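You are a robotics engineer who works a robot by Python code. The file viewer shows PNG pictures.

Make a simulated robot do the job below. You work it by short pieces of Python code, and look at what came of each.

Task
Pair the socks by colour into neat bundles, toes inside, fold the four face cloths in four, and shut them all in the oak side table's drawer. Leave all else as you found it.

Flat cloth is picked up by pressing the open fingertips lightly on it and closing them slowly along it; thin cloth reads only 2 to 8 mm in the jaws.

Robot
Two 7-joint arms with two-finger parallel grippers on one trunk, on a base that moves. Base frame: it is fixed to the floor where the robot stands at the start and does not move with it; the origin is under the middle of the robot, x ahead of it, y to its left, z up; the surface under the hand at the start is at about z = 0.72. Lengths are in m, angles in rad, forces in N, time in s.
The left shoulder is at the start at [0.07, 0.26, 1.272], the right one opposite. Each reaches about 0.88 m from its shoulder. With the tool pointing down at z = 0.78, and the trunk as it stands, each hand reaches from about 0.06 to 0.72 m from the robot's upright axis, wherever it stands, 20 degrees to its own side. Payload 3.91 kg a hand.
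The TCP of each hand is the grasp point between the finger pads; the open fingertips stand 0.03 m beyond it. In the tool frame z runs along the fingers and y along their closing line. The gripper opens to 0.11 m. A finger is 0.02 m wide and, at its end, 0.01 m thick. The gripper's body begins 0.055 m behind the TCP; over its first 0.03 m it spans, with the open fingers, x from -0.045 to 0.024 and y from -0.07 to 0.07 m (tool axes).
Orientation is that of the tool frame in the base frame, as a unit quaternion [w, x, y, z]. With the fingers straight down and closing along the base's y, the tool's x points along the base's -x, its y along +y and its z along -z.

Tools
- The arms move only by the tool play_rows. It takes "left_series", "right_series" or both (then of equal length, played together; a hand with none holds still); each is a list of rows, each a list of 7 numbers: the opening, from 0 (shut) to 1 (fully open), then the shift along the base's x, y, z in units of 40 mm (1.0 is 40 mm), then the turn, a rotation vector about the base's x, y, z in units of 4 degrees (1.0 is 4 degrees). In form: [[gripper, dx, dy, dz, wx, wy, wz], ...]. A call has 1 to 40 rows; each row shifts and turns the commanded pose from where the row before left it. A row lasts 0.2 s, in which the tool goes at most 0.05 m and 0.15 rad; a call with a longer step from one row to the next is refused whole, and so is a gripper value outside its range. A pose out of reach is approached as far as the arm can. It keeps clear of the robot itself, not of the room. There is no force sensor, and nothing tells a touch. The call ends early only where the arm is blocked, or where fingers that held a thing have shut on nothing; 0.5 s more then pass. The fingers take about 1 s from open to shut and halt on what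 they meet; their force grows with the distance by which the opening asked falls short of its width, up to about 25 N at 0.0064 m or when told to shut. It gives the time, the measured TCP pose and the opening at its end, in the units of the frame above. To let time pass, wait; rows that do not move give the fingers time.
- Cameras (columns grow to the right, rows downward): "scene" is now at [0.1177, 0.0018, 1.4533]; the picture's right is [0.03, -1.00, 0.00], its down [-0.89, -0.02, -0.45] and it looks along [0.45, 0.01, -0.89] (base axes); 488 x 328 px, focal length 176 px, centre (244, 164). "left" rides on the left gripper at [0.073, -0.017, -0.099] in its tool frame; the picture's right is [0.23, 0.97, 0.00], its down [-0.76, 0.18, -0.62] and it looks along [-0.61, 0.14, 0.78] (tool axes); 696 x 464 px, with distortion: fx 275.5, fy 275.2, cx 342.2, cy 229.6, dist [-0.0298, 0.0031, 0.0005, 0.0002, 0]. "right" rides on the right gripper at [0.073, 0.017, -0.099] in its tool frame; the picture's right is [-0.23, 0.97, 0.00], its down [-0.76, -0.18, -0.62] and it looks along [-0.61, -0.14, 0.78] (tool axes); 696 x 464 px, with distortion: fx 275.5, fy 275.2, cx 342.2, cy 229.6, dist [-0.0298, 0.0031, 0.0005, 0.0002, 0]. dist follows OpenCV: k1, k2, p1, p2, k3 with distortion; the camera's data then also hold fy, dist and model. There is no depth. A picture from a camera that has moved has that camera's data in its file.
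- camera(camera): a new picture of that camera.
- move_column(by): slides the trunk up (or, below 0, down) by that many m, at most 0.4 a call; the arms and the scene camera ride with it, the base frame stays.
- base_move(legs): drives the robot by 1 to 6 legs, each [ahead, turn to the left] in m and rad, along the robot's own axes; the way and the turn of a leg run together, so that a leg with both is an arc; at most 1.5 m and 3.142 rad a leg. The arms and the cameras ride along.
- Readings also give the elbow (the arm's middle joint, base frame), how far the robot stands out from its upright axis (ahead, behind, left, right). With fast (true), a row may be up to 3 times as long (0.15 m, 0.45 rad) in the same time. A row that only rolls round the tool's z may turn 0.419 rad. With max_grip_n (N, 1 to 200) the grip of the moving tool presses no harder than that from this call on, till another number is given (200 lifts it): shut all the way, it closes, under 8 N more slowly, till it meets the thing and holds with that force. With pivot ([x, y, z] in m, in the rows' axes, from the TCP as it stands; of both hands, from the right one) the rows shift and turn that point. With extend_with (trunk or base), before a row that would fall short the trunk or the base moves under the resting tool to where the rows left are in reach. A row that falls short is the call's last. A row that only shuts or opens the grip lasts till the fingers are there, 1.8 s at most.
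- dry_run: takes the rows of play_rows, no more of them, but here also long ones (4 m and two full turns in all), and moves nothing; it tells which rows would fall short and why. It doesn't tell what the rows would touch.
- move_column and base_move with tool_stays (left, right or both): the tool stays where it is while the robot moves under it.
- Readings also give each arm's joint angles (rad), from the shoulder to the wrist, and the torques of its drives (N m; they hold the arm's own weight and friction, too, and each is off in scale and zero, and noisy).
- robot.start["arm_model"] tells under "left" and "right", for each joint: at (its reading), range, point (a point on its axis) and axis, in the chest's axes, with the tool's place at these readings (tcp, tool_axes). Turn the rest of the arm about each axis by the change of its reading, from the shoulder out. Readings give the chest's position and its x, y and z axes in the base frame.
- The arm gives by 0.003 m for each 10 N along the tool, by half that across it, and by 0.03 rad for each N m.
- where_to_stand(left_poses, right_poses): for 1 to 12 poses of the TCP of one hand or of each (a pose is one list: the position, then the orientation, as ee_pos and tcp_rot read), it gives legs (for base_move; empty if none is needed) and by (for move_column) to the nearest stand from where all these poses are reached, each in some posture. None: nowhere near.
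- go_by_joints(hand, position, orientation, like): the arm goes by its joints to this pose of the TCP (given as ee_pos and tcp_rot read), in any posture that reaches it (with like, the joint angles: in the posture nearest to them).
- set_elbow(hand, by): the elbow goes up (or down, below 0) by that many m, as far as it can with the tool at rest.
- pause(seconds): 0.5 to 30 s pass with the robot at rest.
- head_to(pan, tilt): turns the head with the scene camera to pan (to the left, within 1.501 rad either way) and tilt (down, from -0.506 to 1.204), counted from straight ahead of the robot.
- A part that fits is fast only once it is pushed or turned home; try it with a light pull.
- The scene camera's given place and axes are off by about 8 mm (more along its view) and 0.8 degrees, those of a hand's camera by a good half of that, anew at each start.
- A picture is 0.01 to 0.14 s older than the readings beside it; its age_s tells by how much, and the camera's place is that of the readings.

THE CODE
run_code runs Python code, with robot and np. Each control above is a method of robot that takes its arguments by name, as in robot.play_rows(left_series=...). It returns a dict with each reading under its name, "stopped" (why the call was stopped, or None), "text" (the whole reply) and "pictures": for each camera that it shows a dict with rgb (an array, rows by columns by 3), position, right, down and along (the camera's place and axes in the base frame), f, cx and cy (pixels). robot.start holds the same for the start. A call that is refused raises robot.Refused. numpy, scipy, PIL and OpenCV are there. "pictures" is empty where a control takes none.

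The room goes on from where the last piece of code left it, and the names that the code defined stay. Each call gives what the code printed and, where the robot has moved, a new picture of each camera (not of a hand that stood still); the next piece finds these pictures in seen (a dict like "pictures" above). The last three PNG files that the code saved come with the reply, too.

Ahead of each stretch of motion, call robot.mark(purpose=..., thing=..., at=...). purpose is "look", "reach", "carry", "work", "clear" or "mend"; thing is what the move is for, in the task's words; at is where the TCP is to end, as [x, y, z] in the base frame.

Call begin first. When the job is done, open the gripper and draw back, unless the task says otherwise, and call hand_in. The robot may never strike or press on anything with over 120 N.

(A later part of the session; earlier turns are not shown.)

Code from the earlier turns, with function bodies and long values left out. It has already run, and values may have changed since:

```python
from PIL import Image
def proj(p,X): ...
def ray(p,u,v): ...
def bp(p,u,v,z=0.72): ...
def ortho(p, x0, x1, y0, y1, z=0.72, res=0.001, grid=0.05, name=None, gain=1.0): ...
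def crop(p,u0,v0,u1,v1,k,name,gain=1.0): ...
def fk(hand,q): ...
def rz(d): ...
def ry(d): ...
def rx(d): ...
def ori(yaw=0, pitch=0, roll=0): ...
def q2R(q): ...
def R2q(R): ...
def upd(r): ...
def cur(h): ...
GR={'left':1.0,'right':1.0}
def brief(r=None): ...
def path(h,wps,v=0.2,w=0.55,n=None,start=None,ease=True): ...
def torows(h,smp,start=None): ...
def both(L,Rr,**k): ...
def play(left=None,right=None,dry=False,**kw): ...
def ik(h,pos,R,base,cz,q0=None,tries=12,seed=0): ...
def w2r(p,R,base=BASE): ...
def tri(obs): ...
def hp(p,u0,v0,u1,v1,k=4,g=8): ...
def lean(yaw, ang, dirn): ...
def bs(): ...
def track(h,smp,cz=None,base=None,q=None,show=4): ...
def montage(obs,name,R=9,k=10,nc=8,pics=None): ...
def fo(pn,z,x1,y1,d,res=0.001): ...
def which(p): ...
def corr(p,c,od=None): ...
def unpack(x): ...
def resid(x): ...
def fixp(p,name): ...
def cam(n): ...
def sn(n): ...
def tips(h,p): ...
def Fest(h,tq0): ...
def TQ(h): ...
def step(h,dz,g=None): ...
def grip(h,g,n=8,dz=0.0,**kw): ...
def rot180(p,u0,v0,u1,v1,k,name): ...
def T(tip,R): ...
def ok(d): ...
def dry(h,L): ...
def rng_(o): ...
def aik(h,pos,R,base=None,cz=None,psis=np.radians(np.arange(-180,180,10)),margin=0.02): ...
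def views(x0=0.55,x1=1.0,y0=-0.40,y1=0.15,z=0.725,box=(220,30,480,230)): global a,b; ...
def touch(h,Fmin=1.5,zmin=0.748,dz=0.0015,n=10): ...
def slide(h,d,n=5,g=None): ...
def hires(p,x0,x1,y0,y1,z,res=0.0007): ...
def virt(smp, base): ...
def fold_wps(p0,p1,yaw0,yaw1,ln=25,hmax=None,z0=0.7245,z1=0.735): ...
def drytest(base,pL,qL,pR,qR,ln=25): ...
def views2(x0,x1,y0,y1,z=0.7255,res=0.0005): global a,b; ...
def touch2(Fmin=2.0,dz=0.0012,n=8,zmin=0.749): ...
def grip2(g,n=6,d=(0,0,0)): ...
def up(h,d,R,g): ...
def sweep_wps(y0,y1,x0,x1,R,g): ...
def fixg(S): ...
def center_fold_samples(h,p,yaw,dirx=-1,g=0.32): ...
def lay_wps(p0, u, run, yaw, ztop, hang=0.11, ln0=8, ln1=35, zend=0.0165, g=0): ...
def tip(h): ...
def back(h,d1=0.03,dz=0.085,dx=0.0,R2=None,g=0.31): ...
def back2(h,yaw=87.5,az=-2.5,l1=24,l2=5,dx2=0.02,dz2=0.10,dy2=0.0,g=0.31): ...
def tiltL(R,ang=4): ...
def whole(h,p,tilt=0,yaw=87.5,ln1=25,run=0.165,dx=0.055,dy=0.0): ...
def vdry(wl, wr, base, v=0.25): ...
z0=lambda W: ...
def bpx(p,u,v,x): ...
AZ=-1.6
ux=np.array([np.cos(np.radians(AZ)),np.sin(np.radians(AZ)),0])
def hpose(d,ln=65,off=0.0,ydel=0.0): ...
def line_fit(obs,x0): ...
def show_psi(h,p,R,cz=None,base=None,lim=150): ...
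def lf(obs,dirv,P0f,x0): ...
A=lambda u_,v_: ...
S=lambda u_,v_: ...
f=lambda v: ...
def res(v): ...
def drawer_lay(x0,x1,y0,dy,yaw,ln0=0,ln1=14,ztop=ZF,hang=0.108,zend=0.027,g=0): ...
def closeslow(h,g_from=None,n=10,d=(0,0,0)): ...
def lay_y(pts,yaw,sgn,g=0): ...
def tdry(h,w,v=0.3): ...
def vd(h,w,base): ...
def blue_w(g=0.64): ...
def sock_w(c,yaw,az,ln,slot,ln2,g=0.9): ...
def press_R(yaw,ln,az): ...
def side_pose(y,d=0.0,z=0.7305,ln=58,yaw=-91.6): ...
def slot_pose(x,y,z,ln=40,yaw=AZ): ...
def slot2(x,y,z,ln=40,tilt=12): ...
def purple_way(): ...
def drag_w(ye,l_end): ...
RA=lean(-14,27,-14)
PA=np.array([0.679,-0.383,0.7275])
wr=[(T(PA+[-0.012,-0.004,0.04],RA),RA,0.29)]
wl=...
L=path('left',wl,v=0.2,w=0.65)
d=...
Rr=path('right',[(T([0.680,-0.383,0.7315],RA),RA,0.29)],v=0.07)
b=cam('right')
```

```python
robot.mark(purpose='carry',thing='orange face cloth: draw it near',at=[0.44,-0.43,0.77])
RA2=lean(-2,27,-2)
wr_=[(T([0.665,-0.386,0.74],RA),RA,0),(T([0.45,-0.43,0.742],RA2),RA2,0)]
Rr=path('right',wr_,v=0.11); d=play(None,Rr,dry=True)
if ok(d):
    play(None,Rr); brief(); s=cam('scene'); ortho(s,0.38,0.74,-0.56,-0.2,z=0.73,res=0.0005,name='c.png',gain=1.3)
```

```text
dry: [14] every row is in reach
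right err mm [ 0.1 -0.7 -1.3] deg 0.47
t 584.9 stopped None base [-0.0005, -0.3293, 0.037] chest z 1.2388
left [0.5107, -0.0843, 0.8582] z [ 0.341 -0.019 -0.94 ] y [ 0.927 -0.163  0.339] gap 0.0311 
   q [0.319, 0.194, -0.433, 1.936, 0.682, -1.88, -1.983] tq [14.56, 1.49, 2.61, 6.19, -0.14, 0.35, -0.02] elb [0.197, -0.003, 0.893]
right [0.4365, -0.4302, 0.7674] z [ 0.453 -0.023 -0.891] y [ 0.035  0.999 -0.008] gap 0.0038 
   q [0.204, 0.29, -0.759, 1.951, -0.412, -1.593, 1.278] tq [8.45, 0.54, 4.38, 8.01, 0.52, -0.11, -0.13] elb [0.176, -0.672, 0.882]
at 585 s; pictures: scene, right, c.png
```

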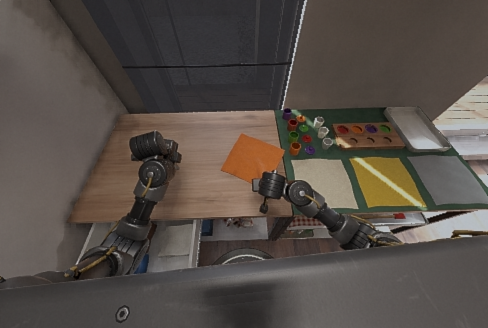

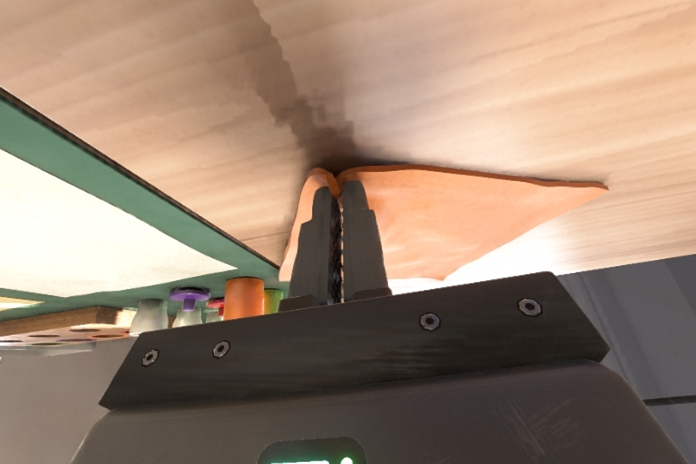

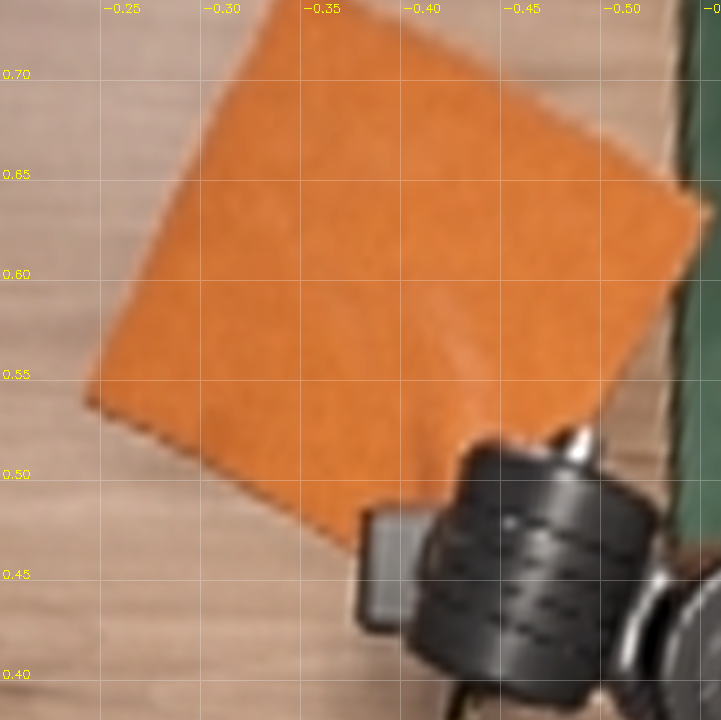

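```python
robot.mark(purpose='clear',thing='orange face cloth',at=[0.50,-0.46,0.84])
Rr=path('right',[(T([0.446,-0.431,0.7325],RA2),RA2,0)],n=2); play(None,Rr)
GR['right']=0.1; grip('right',0.31,n=3)
w=[(T([0.443,-0.433,0.765],RA2),RA2,0.31),(T([0.52,-0.46,0.815],lean(50,12,-10)),lean(50,12,-10),0.31)]
wl=[(T([0.57,-0.22,0.82],lean(-106,16,-10)),lean(-106,16,-10),0.31)]
L,Rr=both(wl,w,v=0.15); d=play(L,Rr,dry=True)
if ok(d):
    play(L,Rr); brief(); views2(0.38,0.80,-0.60,-0.18,0.724,0.0005)
```

```text
right err mm [-0.1  0.  -0.1] deg 0.18
dry: [12, 12] right hand would fall short: row 7, 8, 9, 10, 11, 12 (row 7: the arm would meet the robot's body; short by 0.008 m and 0.07 rad; another posture of the arm reaches the last pose; with extend_with the robot looks for a place from which the rows are in reach)
at 587 s; pictures: scene, right
```

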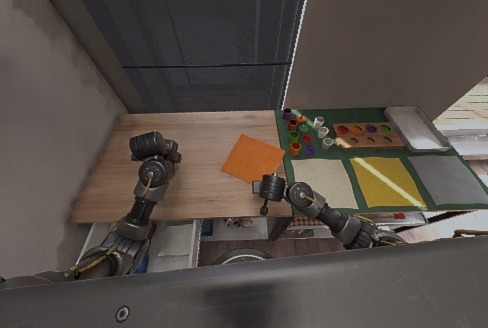

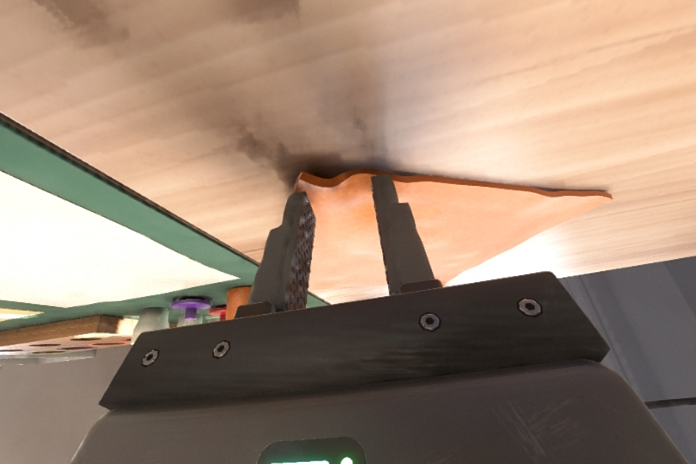

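```python
def orange_w(h,pin,yaw,yend,ln1=30):
    R=ori(yaw); ye=88.4 if yaw>0 else -91.6
    w=[(T([pin[0]-0.01,pin[1],0.78],lean(yaw,6,-20)),lean(yaw,6,-20),0.31),(T([pin[0],pin[1],0.724],R),R,0.31),(T([pin[0]-0.002,pin[1],0.79],lean(yaw,4,-28)),lean(yaw,4,-28),0.31)]
    R1=lean(yaw,12,-28); w.append((T([pin[0]-0.008,pin[1]+0.004,0.85],R1),R1,0.31))
    R1=lean(ye,14,AZ); w.append((T([0.545,yend,0.8575],R1),R1,0.31))
    w+=[(a_,b_,0.31) for a_,b_,_ in lay_wps([0.545,yend],-ux[:2],0.165,ye,0.7205,ln0=14,ln1=ln1)]
    return w
wl=orange_w('left',(0.633,-0.322),-118,-0.27); wr=[(T([0.46,-0.43,0.79],RA2),RA2,0.31),(T([0.52,-0.46,0.79],lean(50,25,-10)),lean(50,25,-10),0.31)]+orange_w('right',(0.545,-0.475),62,-0.446)
wl=[(T([0.55,-0.18,0.82],lean(-104,18,-10)),lean(-104,18,-10),0.31),(T([0.60,-0.28,0.81],lean(-112,14,-10)),lean(-112,14,-10),0.31)]+wl
def sync(wl,wr,v=0.25,w=0.6):
    L=[];Rr=[]; sl=cur('left'); sr=cur('right'); gl,gr=GR['left'],GR['right']
    for a_,b_ in zip(wl,wr):
        n=max(len(path('left',[a_],v=v,w=w,start=sl,ease=False)),len(path('right',[b_],v=v,w=w,start=sr,ease=False)))
        L+=path('left',[a_],v=v,w=w,start=sl,n=n,ease=False); Rr+=path('right',[b_],v=v,w=w,start=sr,n=n,ease=False); sl=a_[:2]; sr=b_[:2]
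    return L,Rr
for base in [(0,-0.329,-12,1.28),(0,-0.329,-12,1.32),(0,-0.329,-8,1.28),(0,-0.329,-16,1.30)]:
    L,Rr=sync(virt(wl,base),virt(wr,base))
    if len(L)>40: L=L[1::2]; Rr=Rr[1::2]
    print(base,len(L),robot.dry_run(left_series=torows('left',L),right_series=torows('right',Rr))['text'][:420])
```

```text
(0, -0.329, -12, 1.28) 33 right hand would fall short: row 20, 21 (row 20: the arm would meet the robot's body; short by 0.019 m and 0.035 rad; another posture of the arm reaches the last pose; with extend_with the robot looks for a place from which the rows are in reach)
(0, -0.329, -12, 1.32) 33 every row is in reach
(0, -0.329, -8, 1.28) 32 every row is in reach
(0, -0.329, -16, 1.3) 33 right hand would fall short: row 21 (row 21: the arm would meet the robot's body; short by 0.013 m and 0.035 rad; another posture of the arm reaches the last pose; with extend_with the robot looks for a place from which the rows are in reach)
at 587 s; pictures: scene
```

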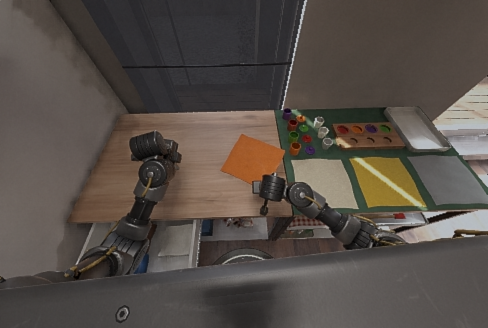

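```python
robot.mark(purpose='reach',thing='orange face cloth',at=[0.545,-0.475,0.80])
upd(robot.move_column(by=0.06)); upd(robot.base_move(legs=[[0,-0.195]])); brief()
wl0=[(T([0.59,-0.26,0.84],lean(-114,14,-15)),lean(-114,14,-15),0.31),(T([0.615,-0.305,0.815],lean(-118,8,-20)),lean(-118,8,-20),0.31)]
wr0=[(T([0.49,-0.49,0.815],lean(45,24,-10)),lean(45,24,-10),0.31),(T([0.535,-0.475,0.81],lean(62,9,-20)),lean(62,9,-20),0.31)]
L,Rr=both(wl0,wr0,v=0.15); d=play(L,Rr,dry=True)
if ok(d):
    play(L,Rr); brief(); views2(0.38,0.80,-0.60,-0.18,0.724,0.0005)
```

```text
t 590.3 stopped None base [-0.0033, -0.3297, -0.167] chest z 1.2989
left [0.5501, -0.1928, 0.9185] z [ 0.331 -0.086 -0.94 ] y [ 0.874 -0.348  0.34 ] gap 0.0311 
   q [0.319, 0.194, -0.433, 1.936, 0.682, -1.88, -1.984] tq [15.06, 1.51, 2.53, 6.32, -0.23, 0.27, -0.03] elb [0.259, -0.05, 0.953]
right [0.4034, -0.5161, 0.8184] z [ 0.44  -0.106 -0.892] y [0.236 0.972 0.001] gap 0.034 
   q [0.209, 0.307, -0.784, 1.937, -0.447, -1.562, 1.346] tq [8.4, 1.15, 4.25, 8.36, 0.55, -0.17, -0.09] elb [0.104, -0.707, 0.944]
dry: [16, 16] every row is in reach
left err mm [ 0.4  0.4 -0.3] deg 0.37
right err mm [ 0.1  0.2 -0.1] deg 0.27
t 593.9 stopped None base [-0.0033, -0.3297, -0.167] chest z 1.2989
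left [0.6115, -0.3032, 0.8444] z [ 0.134 -0.052 -0.99 ] y [ 0.875 -0.463  0.143] gap 0.034 
   q [0.532, -0.122, -0.351, 1.264, 0.545, -1.676, -2.065] tq [19.05, -4.64, 0.32, 7.34, -0.04, 0.16, -0.02] elb [0.31, -0.176, 0.991]
right [0.5307, -0.4732, 0.8395] z [ 0.144 -0.053 -0.988] y [-0.873  0.463 -0.152] gap 0.034 
   q [0.492, -0.195, -0.202, 1.288, -0.949, -1.744, -0.049] tq [15.02, -5.41, 0.94, 8.44, 0.17, -0.36, -0.01] elb [0.235, -0.553, 0.987]
at 594 s; pictures: scene, right, left, a.png, b.png
```

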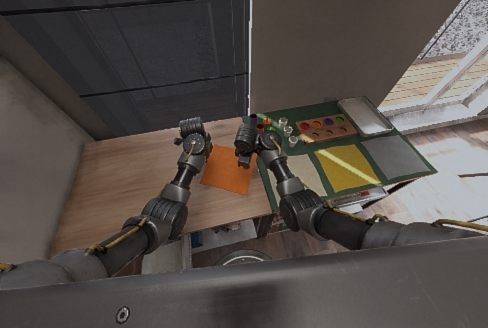

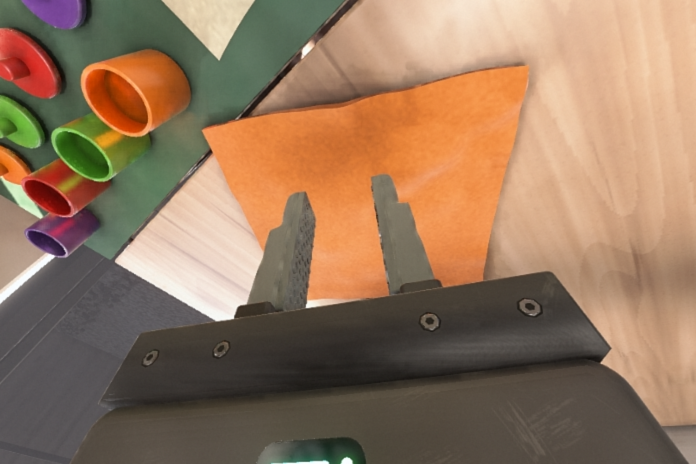

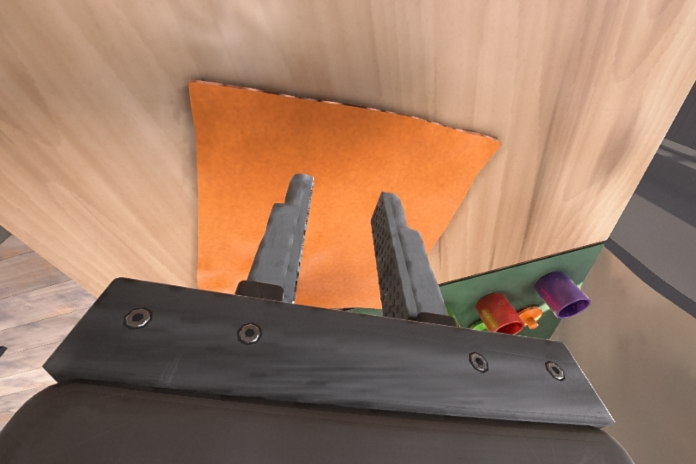

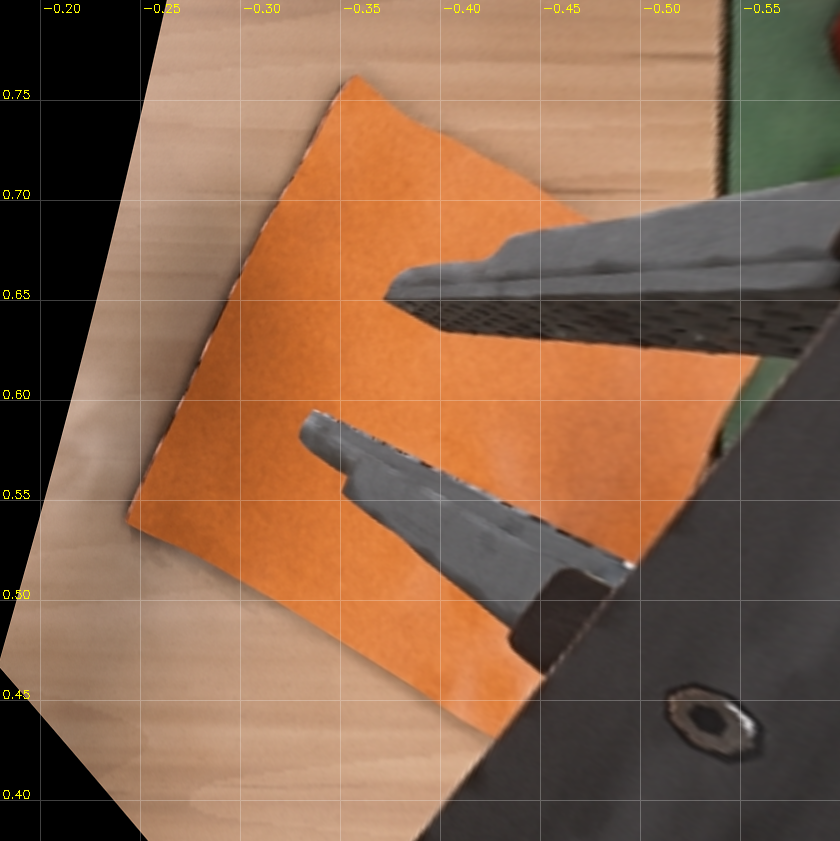

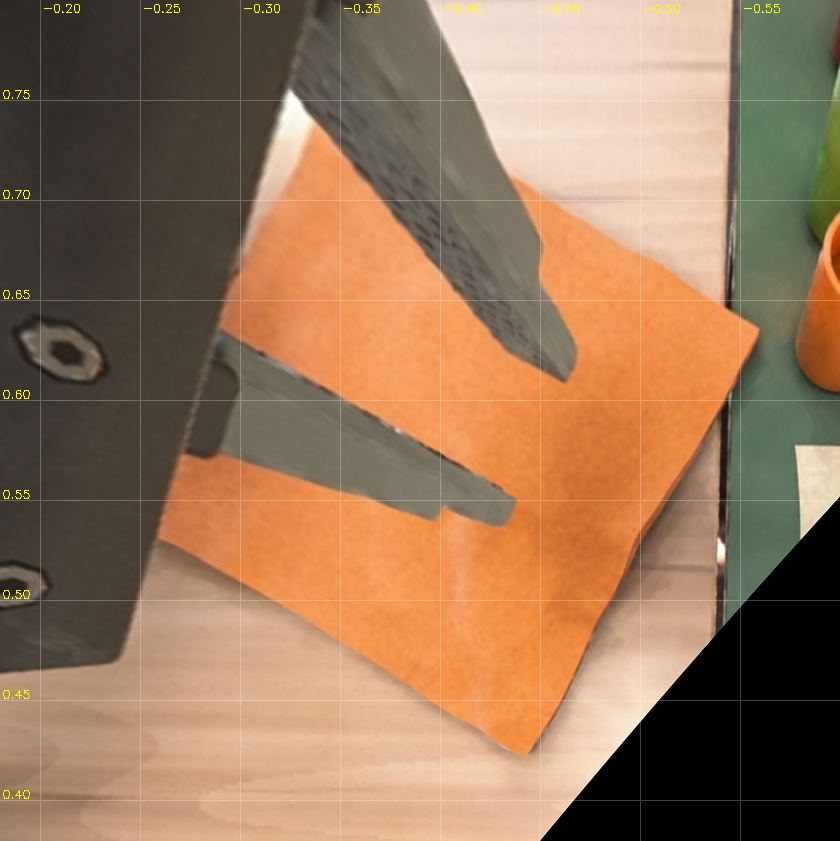

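```python
RL=ori(-118.5); RR_=ori(61.5)
L,Rr=both([(T([0.637,-0.32,0.76],RL),RL,0.31),(T([0.640,-0.3215,0.727],RL),RL,0.31)],[(T([0.542,-0.48,0.76],RR_),RR_,0.31),(T([0.5435,-0.481,0.727],RR_),RR_,0.31)],v=0.1)
d=play(L,Rr,dry=True)
if ok(d):
    play(L,Rr); tq=touch2(2.0,dz=0.0015)
    robot.mark(purpose='work',thing='orange face cloth: pinch its middle line',at=[0.5435,-0.481,0.754])
    def close2(n=6):
        rows={}
        for h in ('left','right'):
            gs=list(np.linspace(GR[h],0.17,n+1)[1:])+[0.0]; rows[h+'_series']=[[float(x),0,0,(1e-4 if i%2 else -1e-4),0,0,0] for i,x in enumerate(gs)]; GR[h]=0
        upd(robot.play_rows(**rows))
    close2(5); brief()
```

```text
dry: [6, 6] every row is in reach
left err mm [-0.3 -0.7  0.1] deg 0.36
right err mm [ 0.3 -0.8  0.1] deg 0.23
[[0.7558, -1.1, 0.7558, 0.0], [0.7551, -0.7, 0.7547, 0.7], [0.7542, 0.8, 0.7542, 2.4], [0.7536, 4.6, 0.7542, 2.4]]
t 604.7 stopped None base [-0.0033, -0.3297, -0.167] chest z 1.2996
left [0.6399, -0.3222, 0.7539] z [ 0.003  0.007 -1.   ] y [ 0.879 -0.477 -0.   ] gap 0.0081 
   q [0.822, -0.241, -0.091, 0.4, 0.307, -1.229, -1.958] tq [20.67, -4.19, -0.19, 4.96, 0.0, 0.06, -0.06] elb [0.378, -0.224, 1.073]
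right [0.5429, -0.4809, 0.7543] z [ 0.007 -0.    -1.   ] y [-0.878  0.478 -0.007] gap 0.0035 
   q [0.632, -0.124, -0.365, 0.819, -0.745, -1.398, -0.129] tq [16.34, -3.11, 1.94, 7.5, 0.02, -0.34, -0.04] elb [0.273, -0.582, 1.015]
at 605 s; pictures: scene, right, left
```

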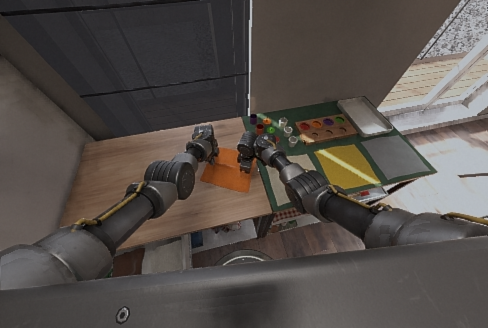

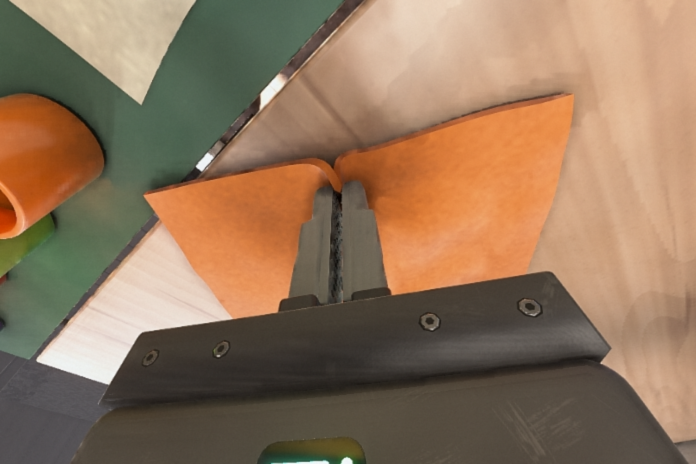

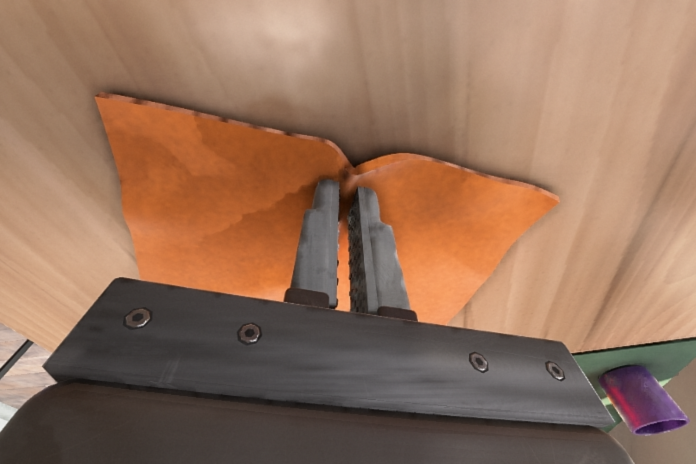

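```python
def pair(c,az,z,ln,half=0.094):
    e=np.array([np.cos(np.radians(az)),np.sin(np.radians(az)),0]); c=np.array([c[0],c[1],z])
    dy_=(az-58.8)/(88.4-58.8); yr=61.5+(88.4-61.5)*dy_
    Rl=lean(yr-180,ln,az-90); Rr_=lean(yr,ln,az-90)
    return (T(c+e*half,Rl),Rl,0),(T(c-e*half,Rr_),Rr_,0)
ps=[pair((0.590,-0.401),58.8,0.79,4,0.0932),pair((0.582,-0.394),62,0.848,11),pair((0.565,-0.375),76,0.86,14),pair((0.548,-0.36),88.4,0.8585,15)]
robot.mark(purpose='work',thing='orange face cloth: first fold',at=list(map(float,ps[-1][1][0])))
L,Rr=both([p[0] for p in ps],[p[1] for p in ps],v=0.11)
sp=[np.linalg.norm((l[0]+l[1][:,2]*0.03)-(r_[0]+r_[1][:,2]*0.03)) for l,r_ in zip(L,Rr)]; print(np.round(sp,4))
d=play(L,Rr,dry=True)
if ok(d):
    play(L,Rr); brief()
```

```text
[0.1861 0.1862 0.1863 0.1864 0.1871 0.1882 0.1882 0.1877 0.188  0.1878
 0.1879 0.188 ]
dry: [12, 12] every row is in reach
left err mm [-0.4  0.6 -3.6] deg 0.67
right err mm [ 0.7 -0.2 -1. ] deg 0.43
t 608.4 stopped None base [-0.0033, -0.3297, -0.167] chest z 1.2987
left [0.5425, -0.2652, 0.8839] z [ 0.255 -0.018 -0.967] y [ 0.966 -0.029  0.255] gap 0.0035 
   q [0.449, 0.166, -0.756, 1.737, 0.852, -1.883, -1.538] tq [16.84, -1.94, 4.01, 5.93, -0.02, 0.17, -0.06] elb [0.295, -0.074, 0.969]
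right [0.5383, -0.4539, 0.8865] z [ 0.254 -0.006 -0.967] y [-0.967  0.032 -0.254] gap 0.003 
   q [0.435, -0.162, -0.417, 1.531, -0.237, -1.752, -1.023] tq [14.09, -5.46, 1.35, 8.92, 0.09, -0.03, -0.02] elb [0.214, -0.556, 0.974]
at 608 s; pictures: scene, right, left
```

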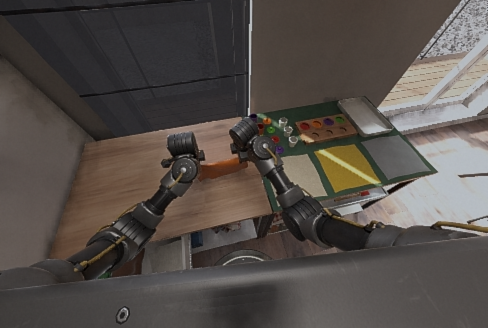

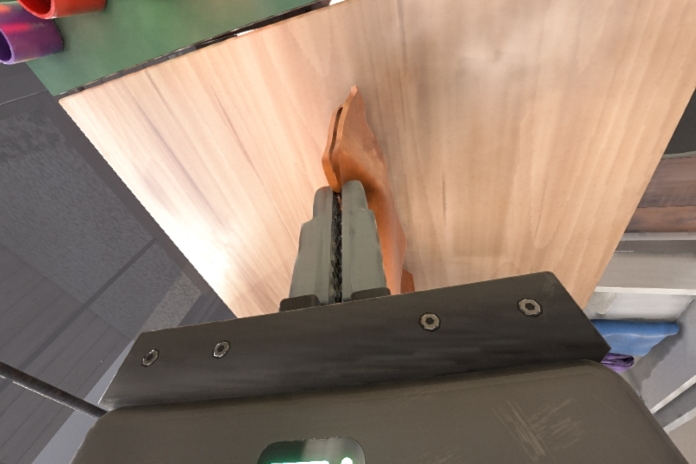

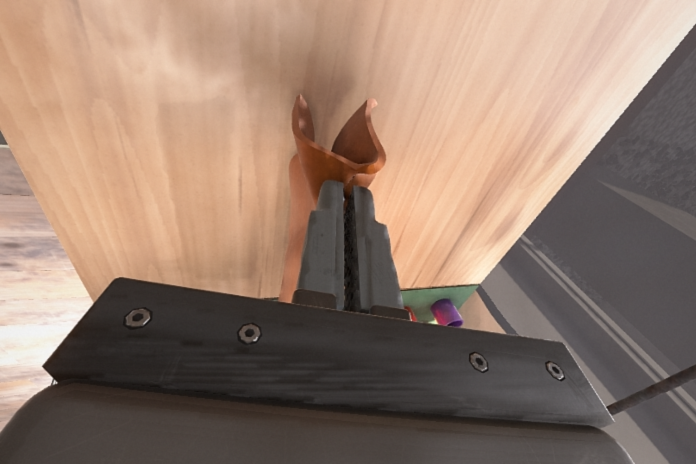

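```python
import inspect
brief()
```

```text
t 608.4 stopped None base [-0.0033, -0.3297, -0.167] chest z 1.2987
left [0.5425, -0.2652, 0.8839] z [ 0.255 -0.018 -0.967] y [ 0.966 -0.029  0.255] gap 0.0035 
   q [0.449, 0.166, -0.756, 1.737, 0.852, -1.883, -1.538] tq [16.84, -1.94, 4.01, 5.93, -0.02, 0.17, -0.06] elb [0.295, -0.074, 0.969]
right [0.5383, -0.4539, 0.8865] z [ 0.254 -0.006 -0.967] y [-0.967  0.032 -0.254] gap 0.003 
   q [0.435, -0.162, -0.417, 1.531, -0.237, -1.752, -1.023] tq [14.09, -5.46, 1.35, 8.92, 0.09, -0.03, -0.02] elb [0.214, -0.556, 0.974]
at 608 s; pictures: none, as the robot has not moved
```

```python
s=cam('scene'); a=cam('left'); b=cam('right')
crop(s,0,0,488,328,2,'s.png'); Image.fromarray(a['rgb']).save('a.png'); Image.fromarray(b['rgb']).save('b.png')
print(s['position'],s['along'])
```

```text
[ 0.1196568  -0.35556766  1.48392787] [ 0.52080785 -0.13432473 -0.84303977]
at 611 s; pictures: s.png, a.png, b.png
```

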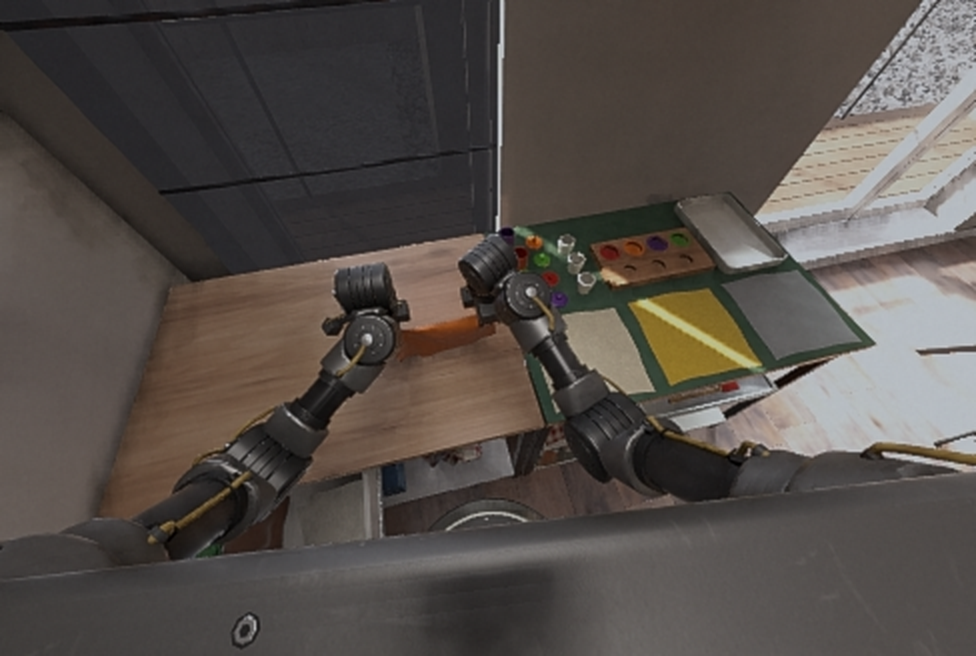

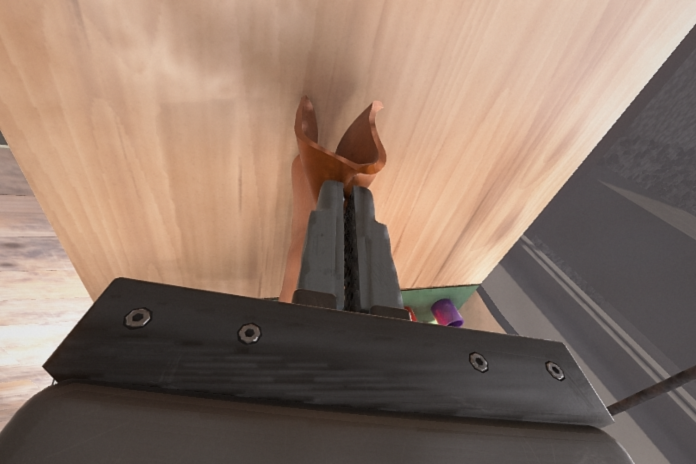

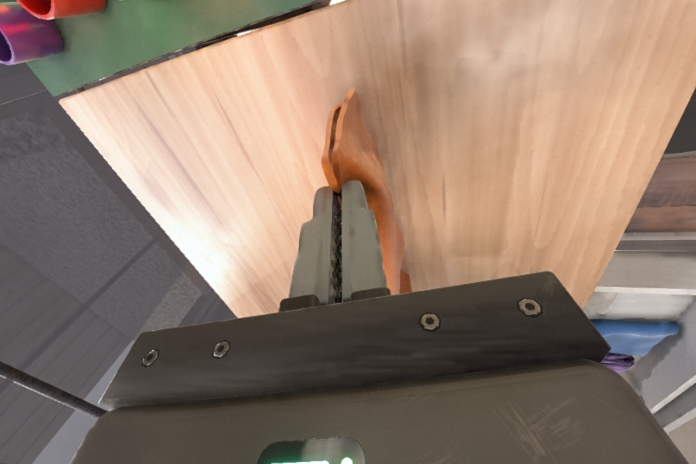

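```python
wl=lay_wps(tip('left'),-ux[:2],0.165,-91.6,0.7205,ln0=15,ln1=30); wr=lay_wps(tip('right'),-ux[:2],0.165,88.4,0.7205,ln0=15,ln1=30)
L,Rr=both(wl,wr,v=0.12)
d=play(L,Rr,dry=True)
print(wl[-1][0],wr[-1][0])
```

```text
dry: [11, 11] every row is in reach
[ 0.37022113 -0.26071501  0.76298076] [ 0.36598131 -0.44904094  0.76298076]
at 611 s; pictures: scene
```

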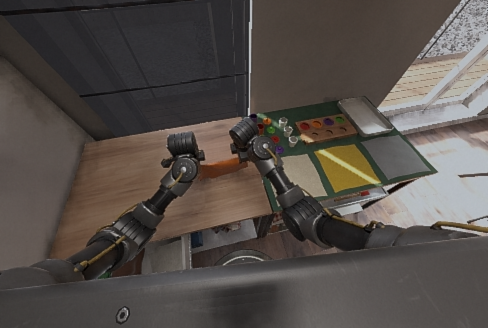

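```python
robot.mark(purpose='work',thing='orange face cloth (first fold)',at=[float(x) for x in wl[-1][0]])
r=play(L,Rr); brief()
a=cam('left'); b=cam('right')
ortho(a,0.30,0.62,-0.55,-0.15,z=0.7255,name='a.png',res=0.0006); ortho(b,0.30,0.62,-0.55,-0.15,z=0.7255,name='b.png',res=0.0006)
```

```text
left err mm [ 0.5 -0.6  1.2] deg 0.47
right err mm [-1.   0.1 -0.7] deg 0.47
t 613.8 stopped None base [-0.0033, -0.3297, -0.167] chest z 1.2988
left [0.3707, -0.2613, 0.7642] z [ 0.496 -0.012 -0.868] y [ 0.868 -0.017  0.496] gap 0.0035 
   q [0.595, 0.421, -1.946, 1.899, 1.058, -1.513, -0.588] tq [10.44, 1.53, 4.29, 5.36, 0.45, 0.22, -0.09] elb [0.316, 0.01, 0.997]
right [0.365, -0.4489, 0.7623] z [ 0.5   -0.02  -0.866] y [-0.866  0.018 -0.5  ] gap 0.003 
   q [0.464, 0.374, -1.532, 1.826, 0.211, -1.384, -0.368] tq [8.91, 0.76, 5.95, 7.88, 0.6, -0.25, -0.12] elb [0.167, -0.733, 0.974]
at 614 s; pictures: scene, right, left, a.png, b.png
```

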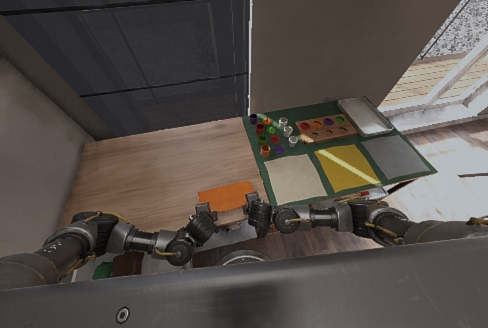

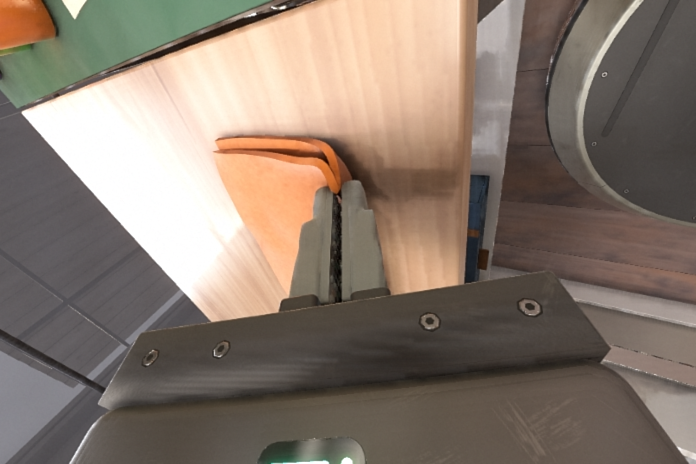

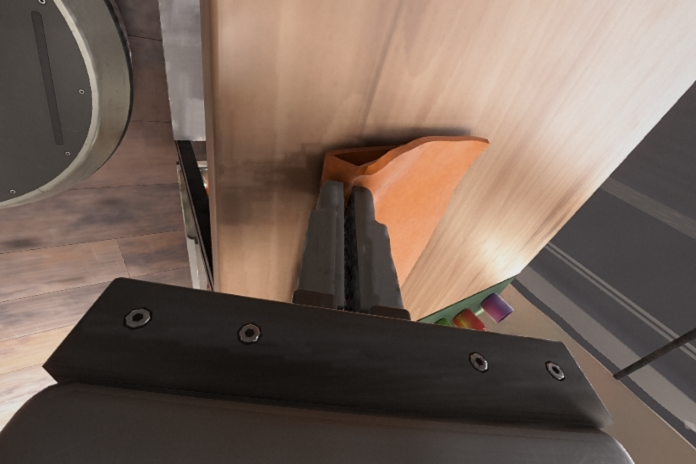

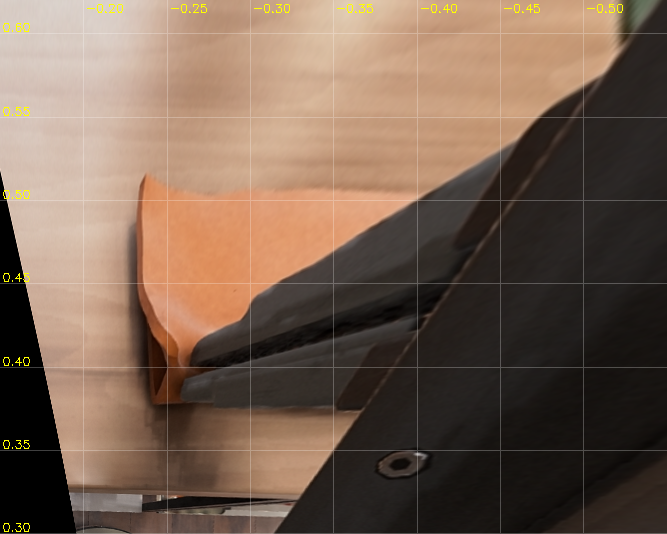

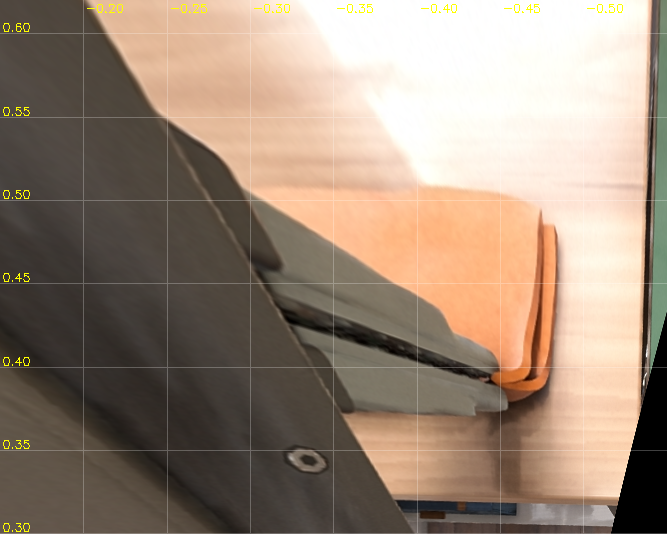

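```python
wl=back2('left',yaw=-91.6,az=AZ,l1=20,l2=8,dx2=0.03,dz2=0.11); wr=back2('right',yaw=88.4,az=AZ,l1=20,l2=8,dx2=0.03,dz2=0.11)
L,Rr=both(wl,wr,v=0.15); d=play(L,Rr,dry=True)
if ok(d):
    robot.mark(purpose='clear',thing='orange face cloth',at=[float(x) for x in wl[-1][0]])
    grip2(0.22,n=2,d=(0,0,0.002))
    wl=back2('left',yaw=-91.6,az=AZ,l1=20,l2=8,dx2=0.03,dz2=0.11); wr=back2('right',yaw=88.4,az=AZ,l1=20,l2=8,dx2=0.03,dz2=0.11)
    L,Rr=both(wl,wr,v=0.15); play(L,Rr); brief()
    views2(0.30,0.62,-0.55,-0.15,res=0.0006)
```

```text
dry: [6, 6] left hand would fall short: row 6 (row 6: joint 6 at its end (1 is at the shoulder); short by 0.006 m and 0.017 rad; another posture of the arm reaches the last pose; with extend_with the robot looks for a place from which the rows are in reach)
at 614 s; pictures: scene
```

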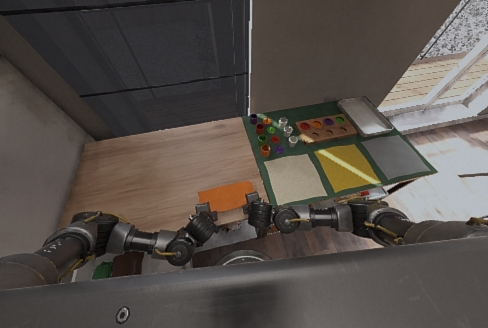

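```python
kw=dict(az=AZ,l1=22,l2=14,dx2=0.04,dz2=0.09)
wl=back2('left',yaw=-91.6,**kw); wr=back2('right',yaw=88.4,**kw)
L,Rr=both(wl,wr,v=0.15); d=play(L,Rr,dry=True)
if ok(d):
    robot.mark(purpose='clear',thing='orange face cloth',at=[float(x) for x in wl[-1][0]])
    grip2(0.22,n=2,d=(0,0,0.002))
    wl=back2('left',yaw=-91.6,**kw); wr=back2('right',yaw=88.4,**kw)
    L,Rr=both(wl,wr,v=0.15); play(L,Rr); brief()
    views2(0.30,0.62,-0.55,-0.15,res=0.0006)
```

```text
dry: [6, 6] every row is in reach
left err mm [-0.6  0.6  0.2] deg 0.45
right err mm [-0.4  0.6  0.6] deg 0.31
t 616.8 stopped None base [-0.0034, -0.3297, -0.167] chest z 1.2994
left [0.4179, -0.262, 0.8592] z [ 0.245 -0.013 -0.969] y [ 0.969 -0.028  0.246] gap 0.0332 
   q [0.518, 0.398, -1.372, 2.039, 1.155, -1.943, -1.204] tq [13.24, 1.0, 4.69, 5.48, 0.0, 0.3, 0.0] elb [0.307, 0.002, 0.989]
right [0.4128, -0.4502, 0.8581] z [ 0.244 -0.007 -0.97 ] y [-0.969  0.032 -0.244] gap 0.0329 
   q [0.188, 0.014, -0.675, 1.897, 0.01, -1.826, -1.033] tq [8.99, -3.39, 1.79, 8.55, 0.07, 0.0, 0.02] elb [0.119, -0.601, 0.932]
at 617 s; pictures: scene, right, left, a.png, b.png
```

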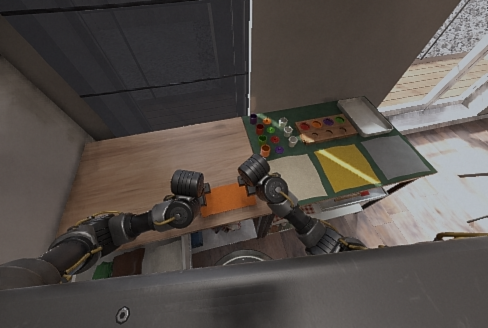

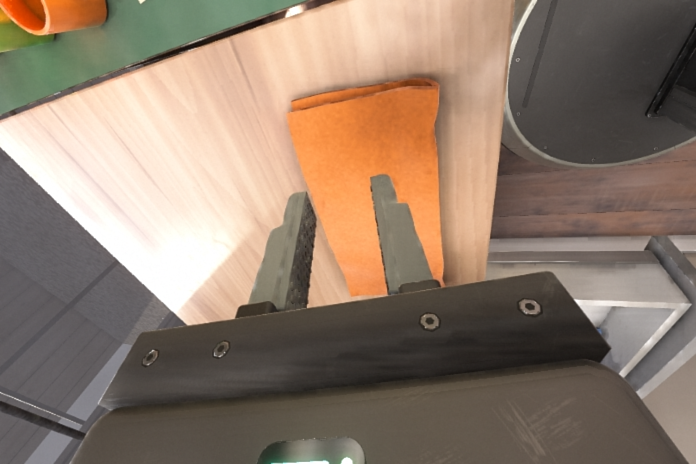

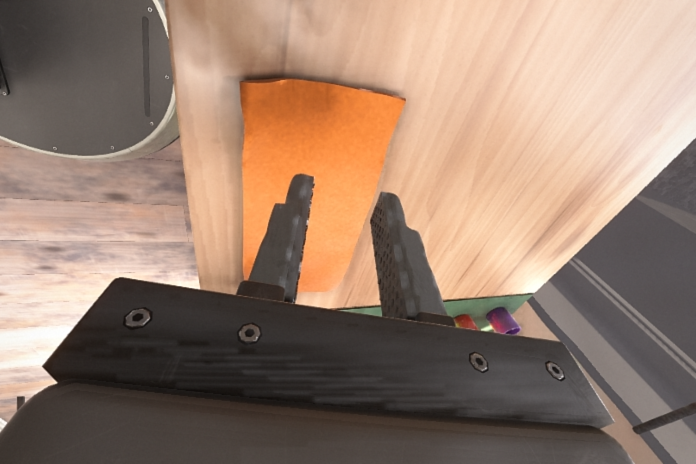

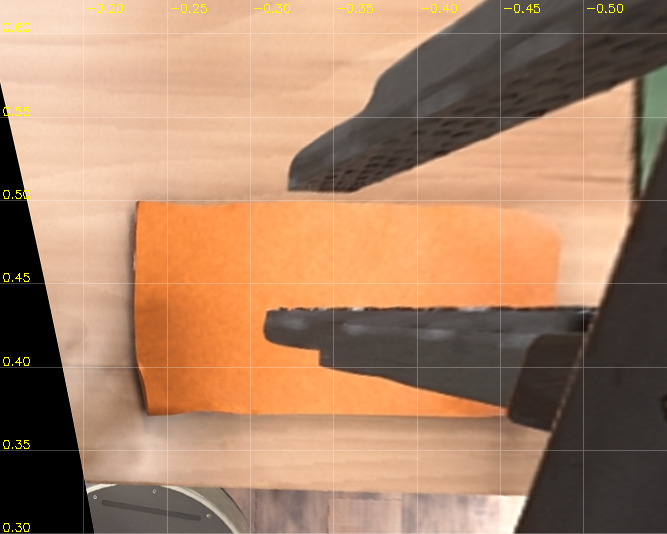

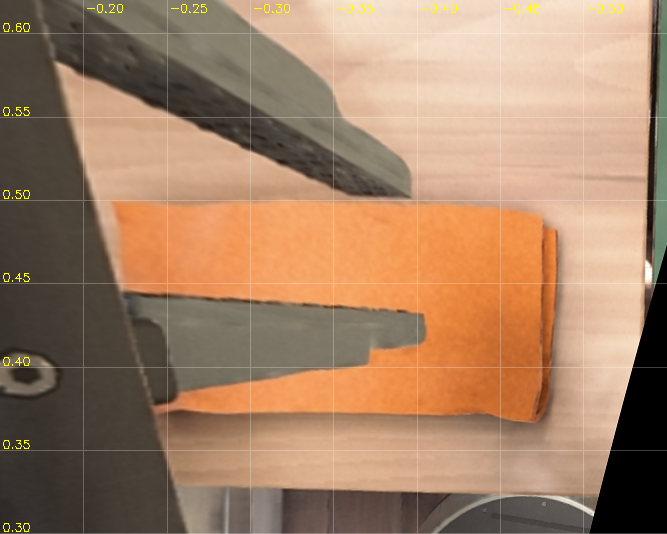

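```python
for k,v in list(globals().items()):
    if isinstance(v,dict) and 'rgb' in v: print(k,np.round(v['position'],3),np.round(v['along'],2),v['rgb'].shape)
import os,glob,time
print(sorted([(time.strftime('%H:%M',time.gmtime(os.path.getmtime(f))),f) for f in glob.glob('*.png')]))
print(os.getcwd())
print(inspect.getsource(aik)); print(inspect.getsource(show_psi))
```

```text
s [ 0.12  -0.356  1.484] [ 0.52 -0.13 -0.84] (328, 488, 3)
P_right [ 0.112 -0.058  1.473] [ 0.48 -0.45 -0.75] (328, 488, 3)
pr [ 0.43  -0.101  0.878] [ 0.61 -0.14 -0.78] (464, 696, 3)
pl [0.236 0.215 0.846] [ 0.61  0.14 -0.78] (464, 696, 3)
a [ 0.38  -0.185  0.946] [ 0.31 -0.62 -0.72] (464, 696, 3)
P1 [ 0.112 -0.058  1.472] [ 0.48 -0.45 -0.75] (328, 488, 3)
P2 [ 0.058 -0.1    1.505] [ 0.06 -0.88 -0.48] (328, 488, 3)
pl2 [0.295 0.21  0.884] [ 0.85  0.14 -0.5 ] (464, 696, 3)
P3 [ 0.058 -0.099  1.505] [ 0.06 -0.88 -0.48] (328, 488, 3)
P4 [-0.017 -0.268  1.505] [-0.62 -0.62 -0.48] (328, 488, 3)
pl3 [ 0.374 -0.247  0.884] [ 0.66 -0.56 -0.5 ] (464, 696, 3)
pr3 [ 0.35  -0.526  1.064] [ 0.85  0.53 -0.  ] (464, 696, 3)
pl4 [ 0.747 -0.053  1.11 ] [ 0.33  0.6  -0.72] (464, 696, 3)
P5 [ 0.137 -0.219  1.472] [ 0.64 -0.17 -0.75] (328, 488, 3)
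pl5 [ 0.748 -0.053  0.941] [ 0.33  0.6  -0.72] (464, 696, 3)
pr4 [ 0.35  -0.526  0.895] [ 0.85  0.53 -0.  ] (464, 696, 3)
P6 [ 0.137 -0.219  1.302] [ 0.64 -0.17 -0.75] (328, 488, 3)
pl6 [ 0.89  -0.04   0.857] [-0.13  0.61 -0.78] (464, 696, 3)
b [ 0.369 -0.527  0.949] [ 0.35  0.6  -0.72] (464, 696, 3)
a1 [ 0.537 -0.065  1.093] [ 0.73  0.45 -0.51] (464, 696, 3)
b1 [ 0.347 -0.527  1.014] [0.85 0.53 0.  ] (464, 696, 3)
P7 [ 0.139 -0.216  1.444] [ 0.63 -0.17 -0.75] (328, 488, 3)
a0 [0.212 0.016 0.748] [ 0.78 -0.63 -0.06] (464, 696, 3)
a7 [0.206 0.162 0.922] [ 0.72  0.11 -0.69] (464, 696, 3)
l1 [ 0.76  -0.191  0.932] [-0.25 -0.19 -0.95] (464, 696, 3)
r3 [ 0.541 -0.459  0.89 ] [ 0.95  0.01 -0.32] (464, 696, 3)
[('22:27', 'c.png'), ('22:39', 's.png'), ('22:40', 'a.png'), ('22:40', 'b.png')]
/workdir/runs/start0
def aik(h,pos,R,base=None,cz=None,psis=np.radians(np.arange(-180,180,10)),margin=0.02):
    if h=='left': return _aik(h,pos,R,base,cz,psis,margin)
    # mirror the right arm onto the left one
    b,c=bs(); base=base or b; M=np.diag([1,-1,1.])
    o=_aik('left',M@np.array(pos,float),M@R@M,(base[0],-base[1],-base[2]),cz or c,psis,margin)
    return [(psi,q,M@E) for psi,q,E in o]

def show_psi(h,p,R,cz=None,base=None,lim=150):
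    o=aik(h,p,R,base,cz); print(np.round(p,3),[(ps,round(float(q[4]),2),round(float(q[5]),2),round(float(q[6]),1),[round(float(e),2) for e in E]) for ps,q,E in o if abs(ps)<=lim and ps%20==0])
at 617 s; pictures: none, as the robot has not moved
```

```python
s=cam('scene'); crop(s,80,215,220,300,7,'s.png',gain=1.8); ortho(s,0.05,0.45,-0.2,0.32,z=0.585,name='a.png',res=0.0007,gain=1.8)
```

```text
at 617 s; pictures: s.png, a.png
```

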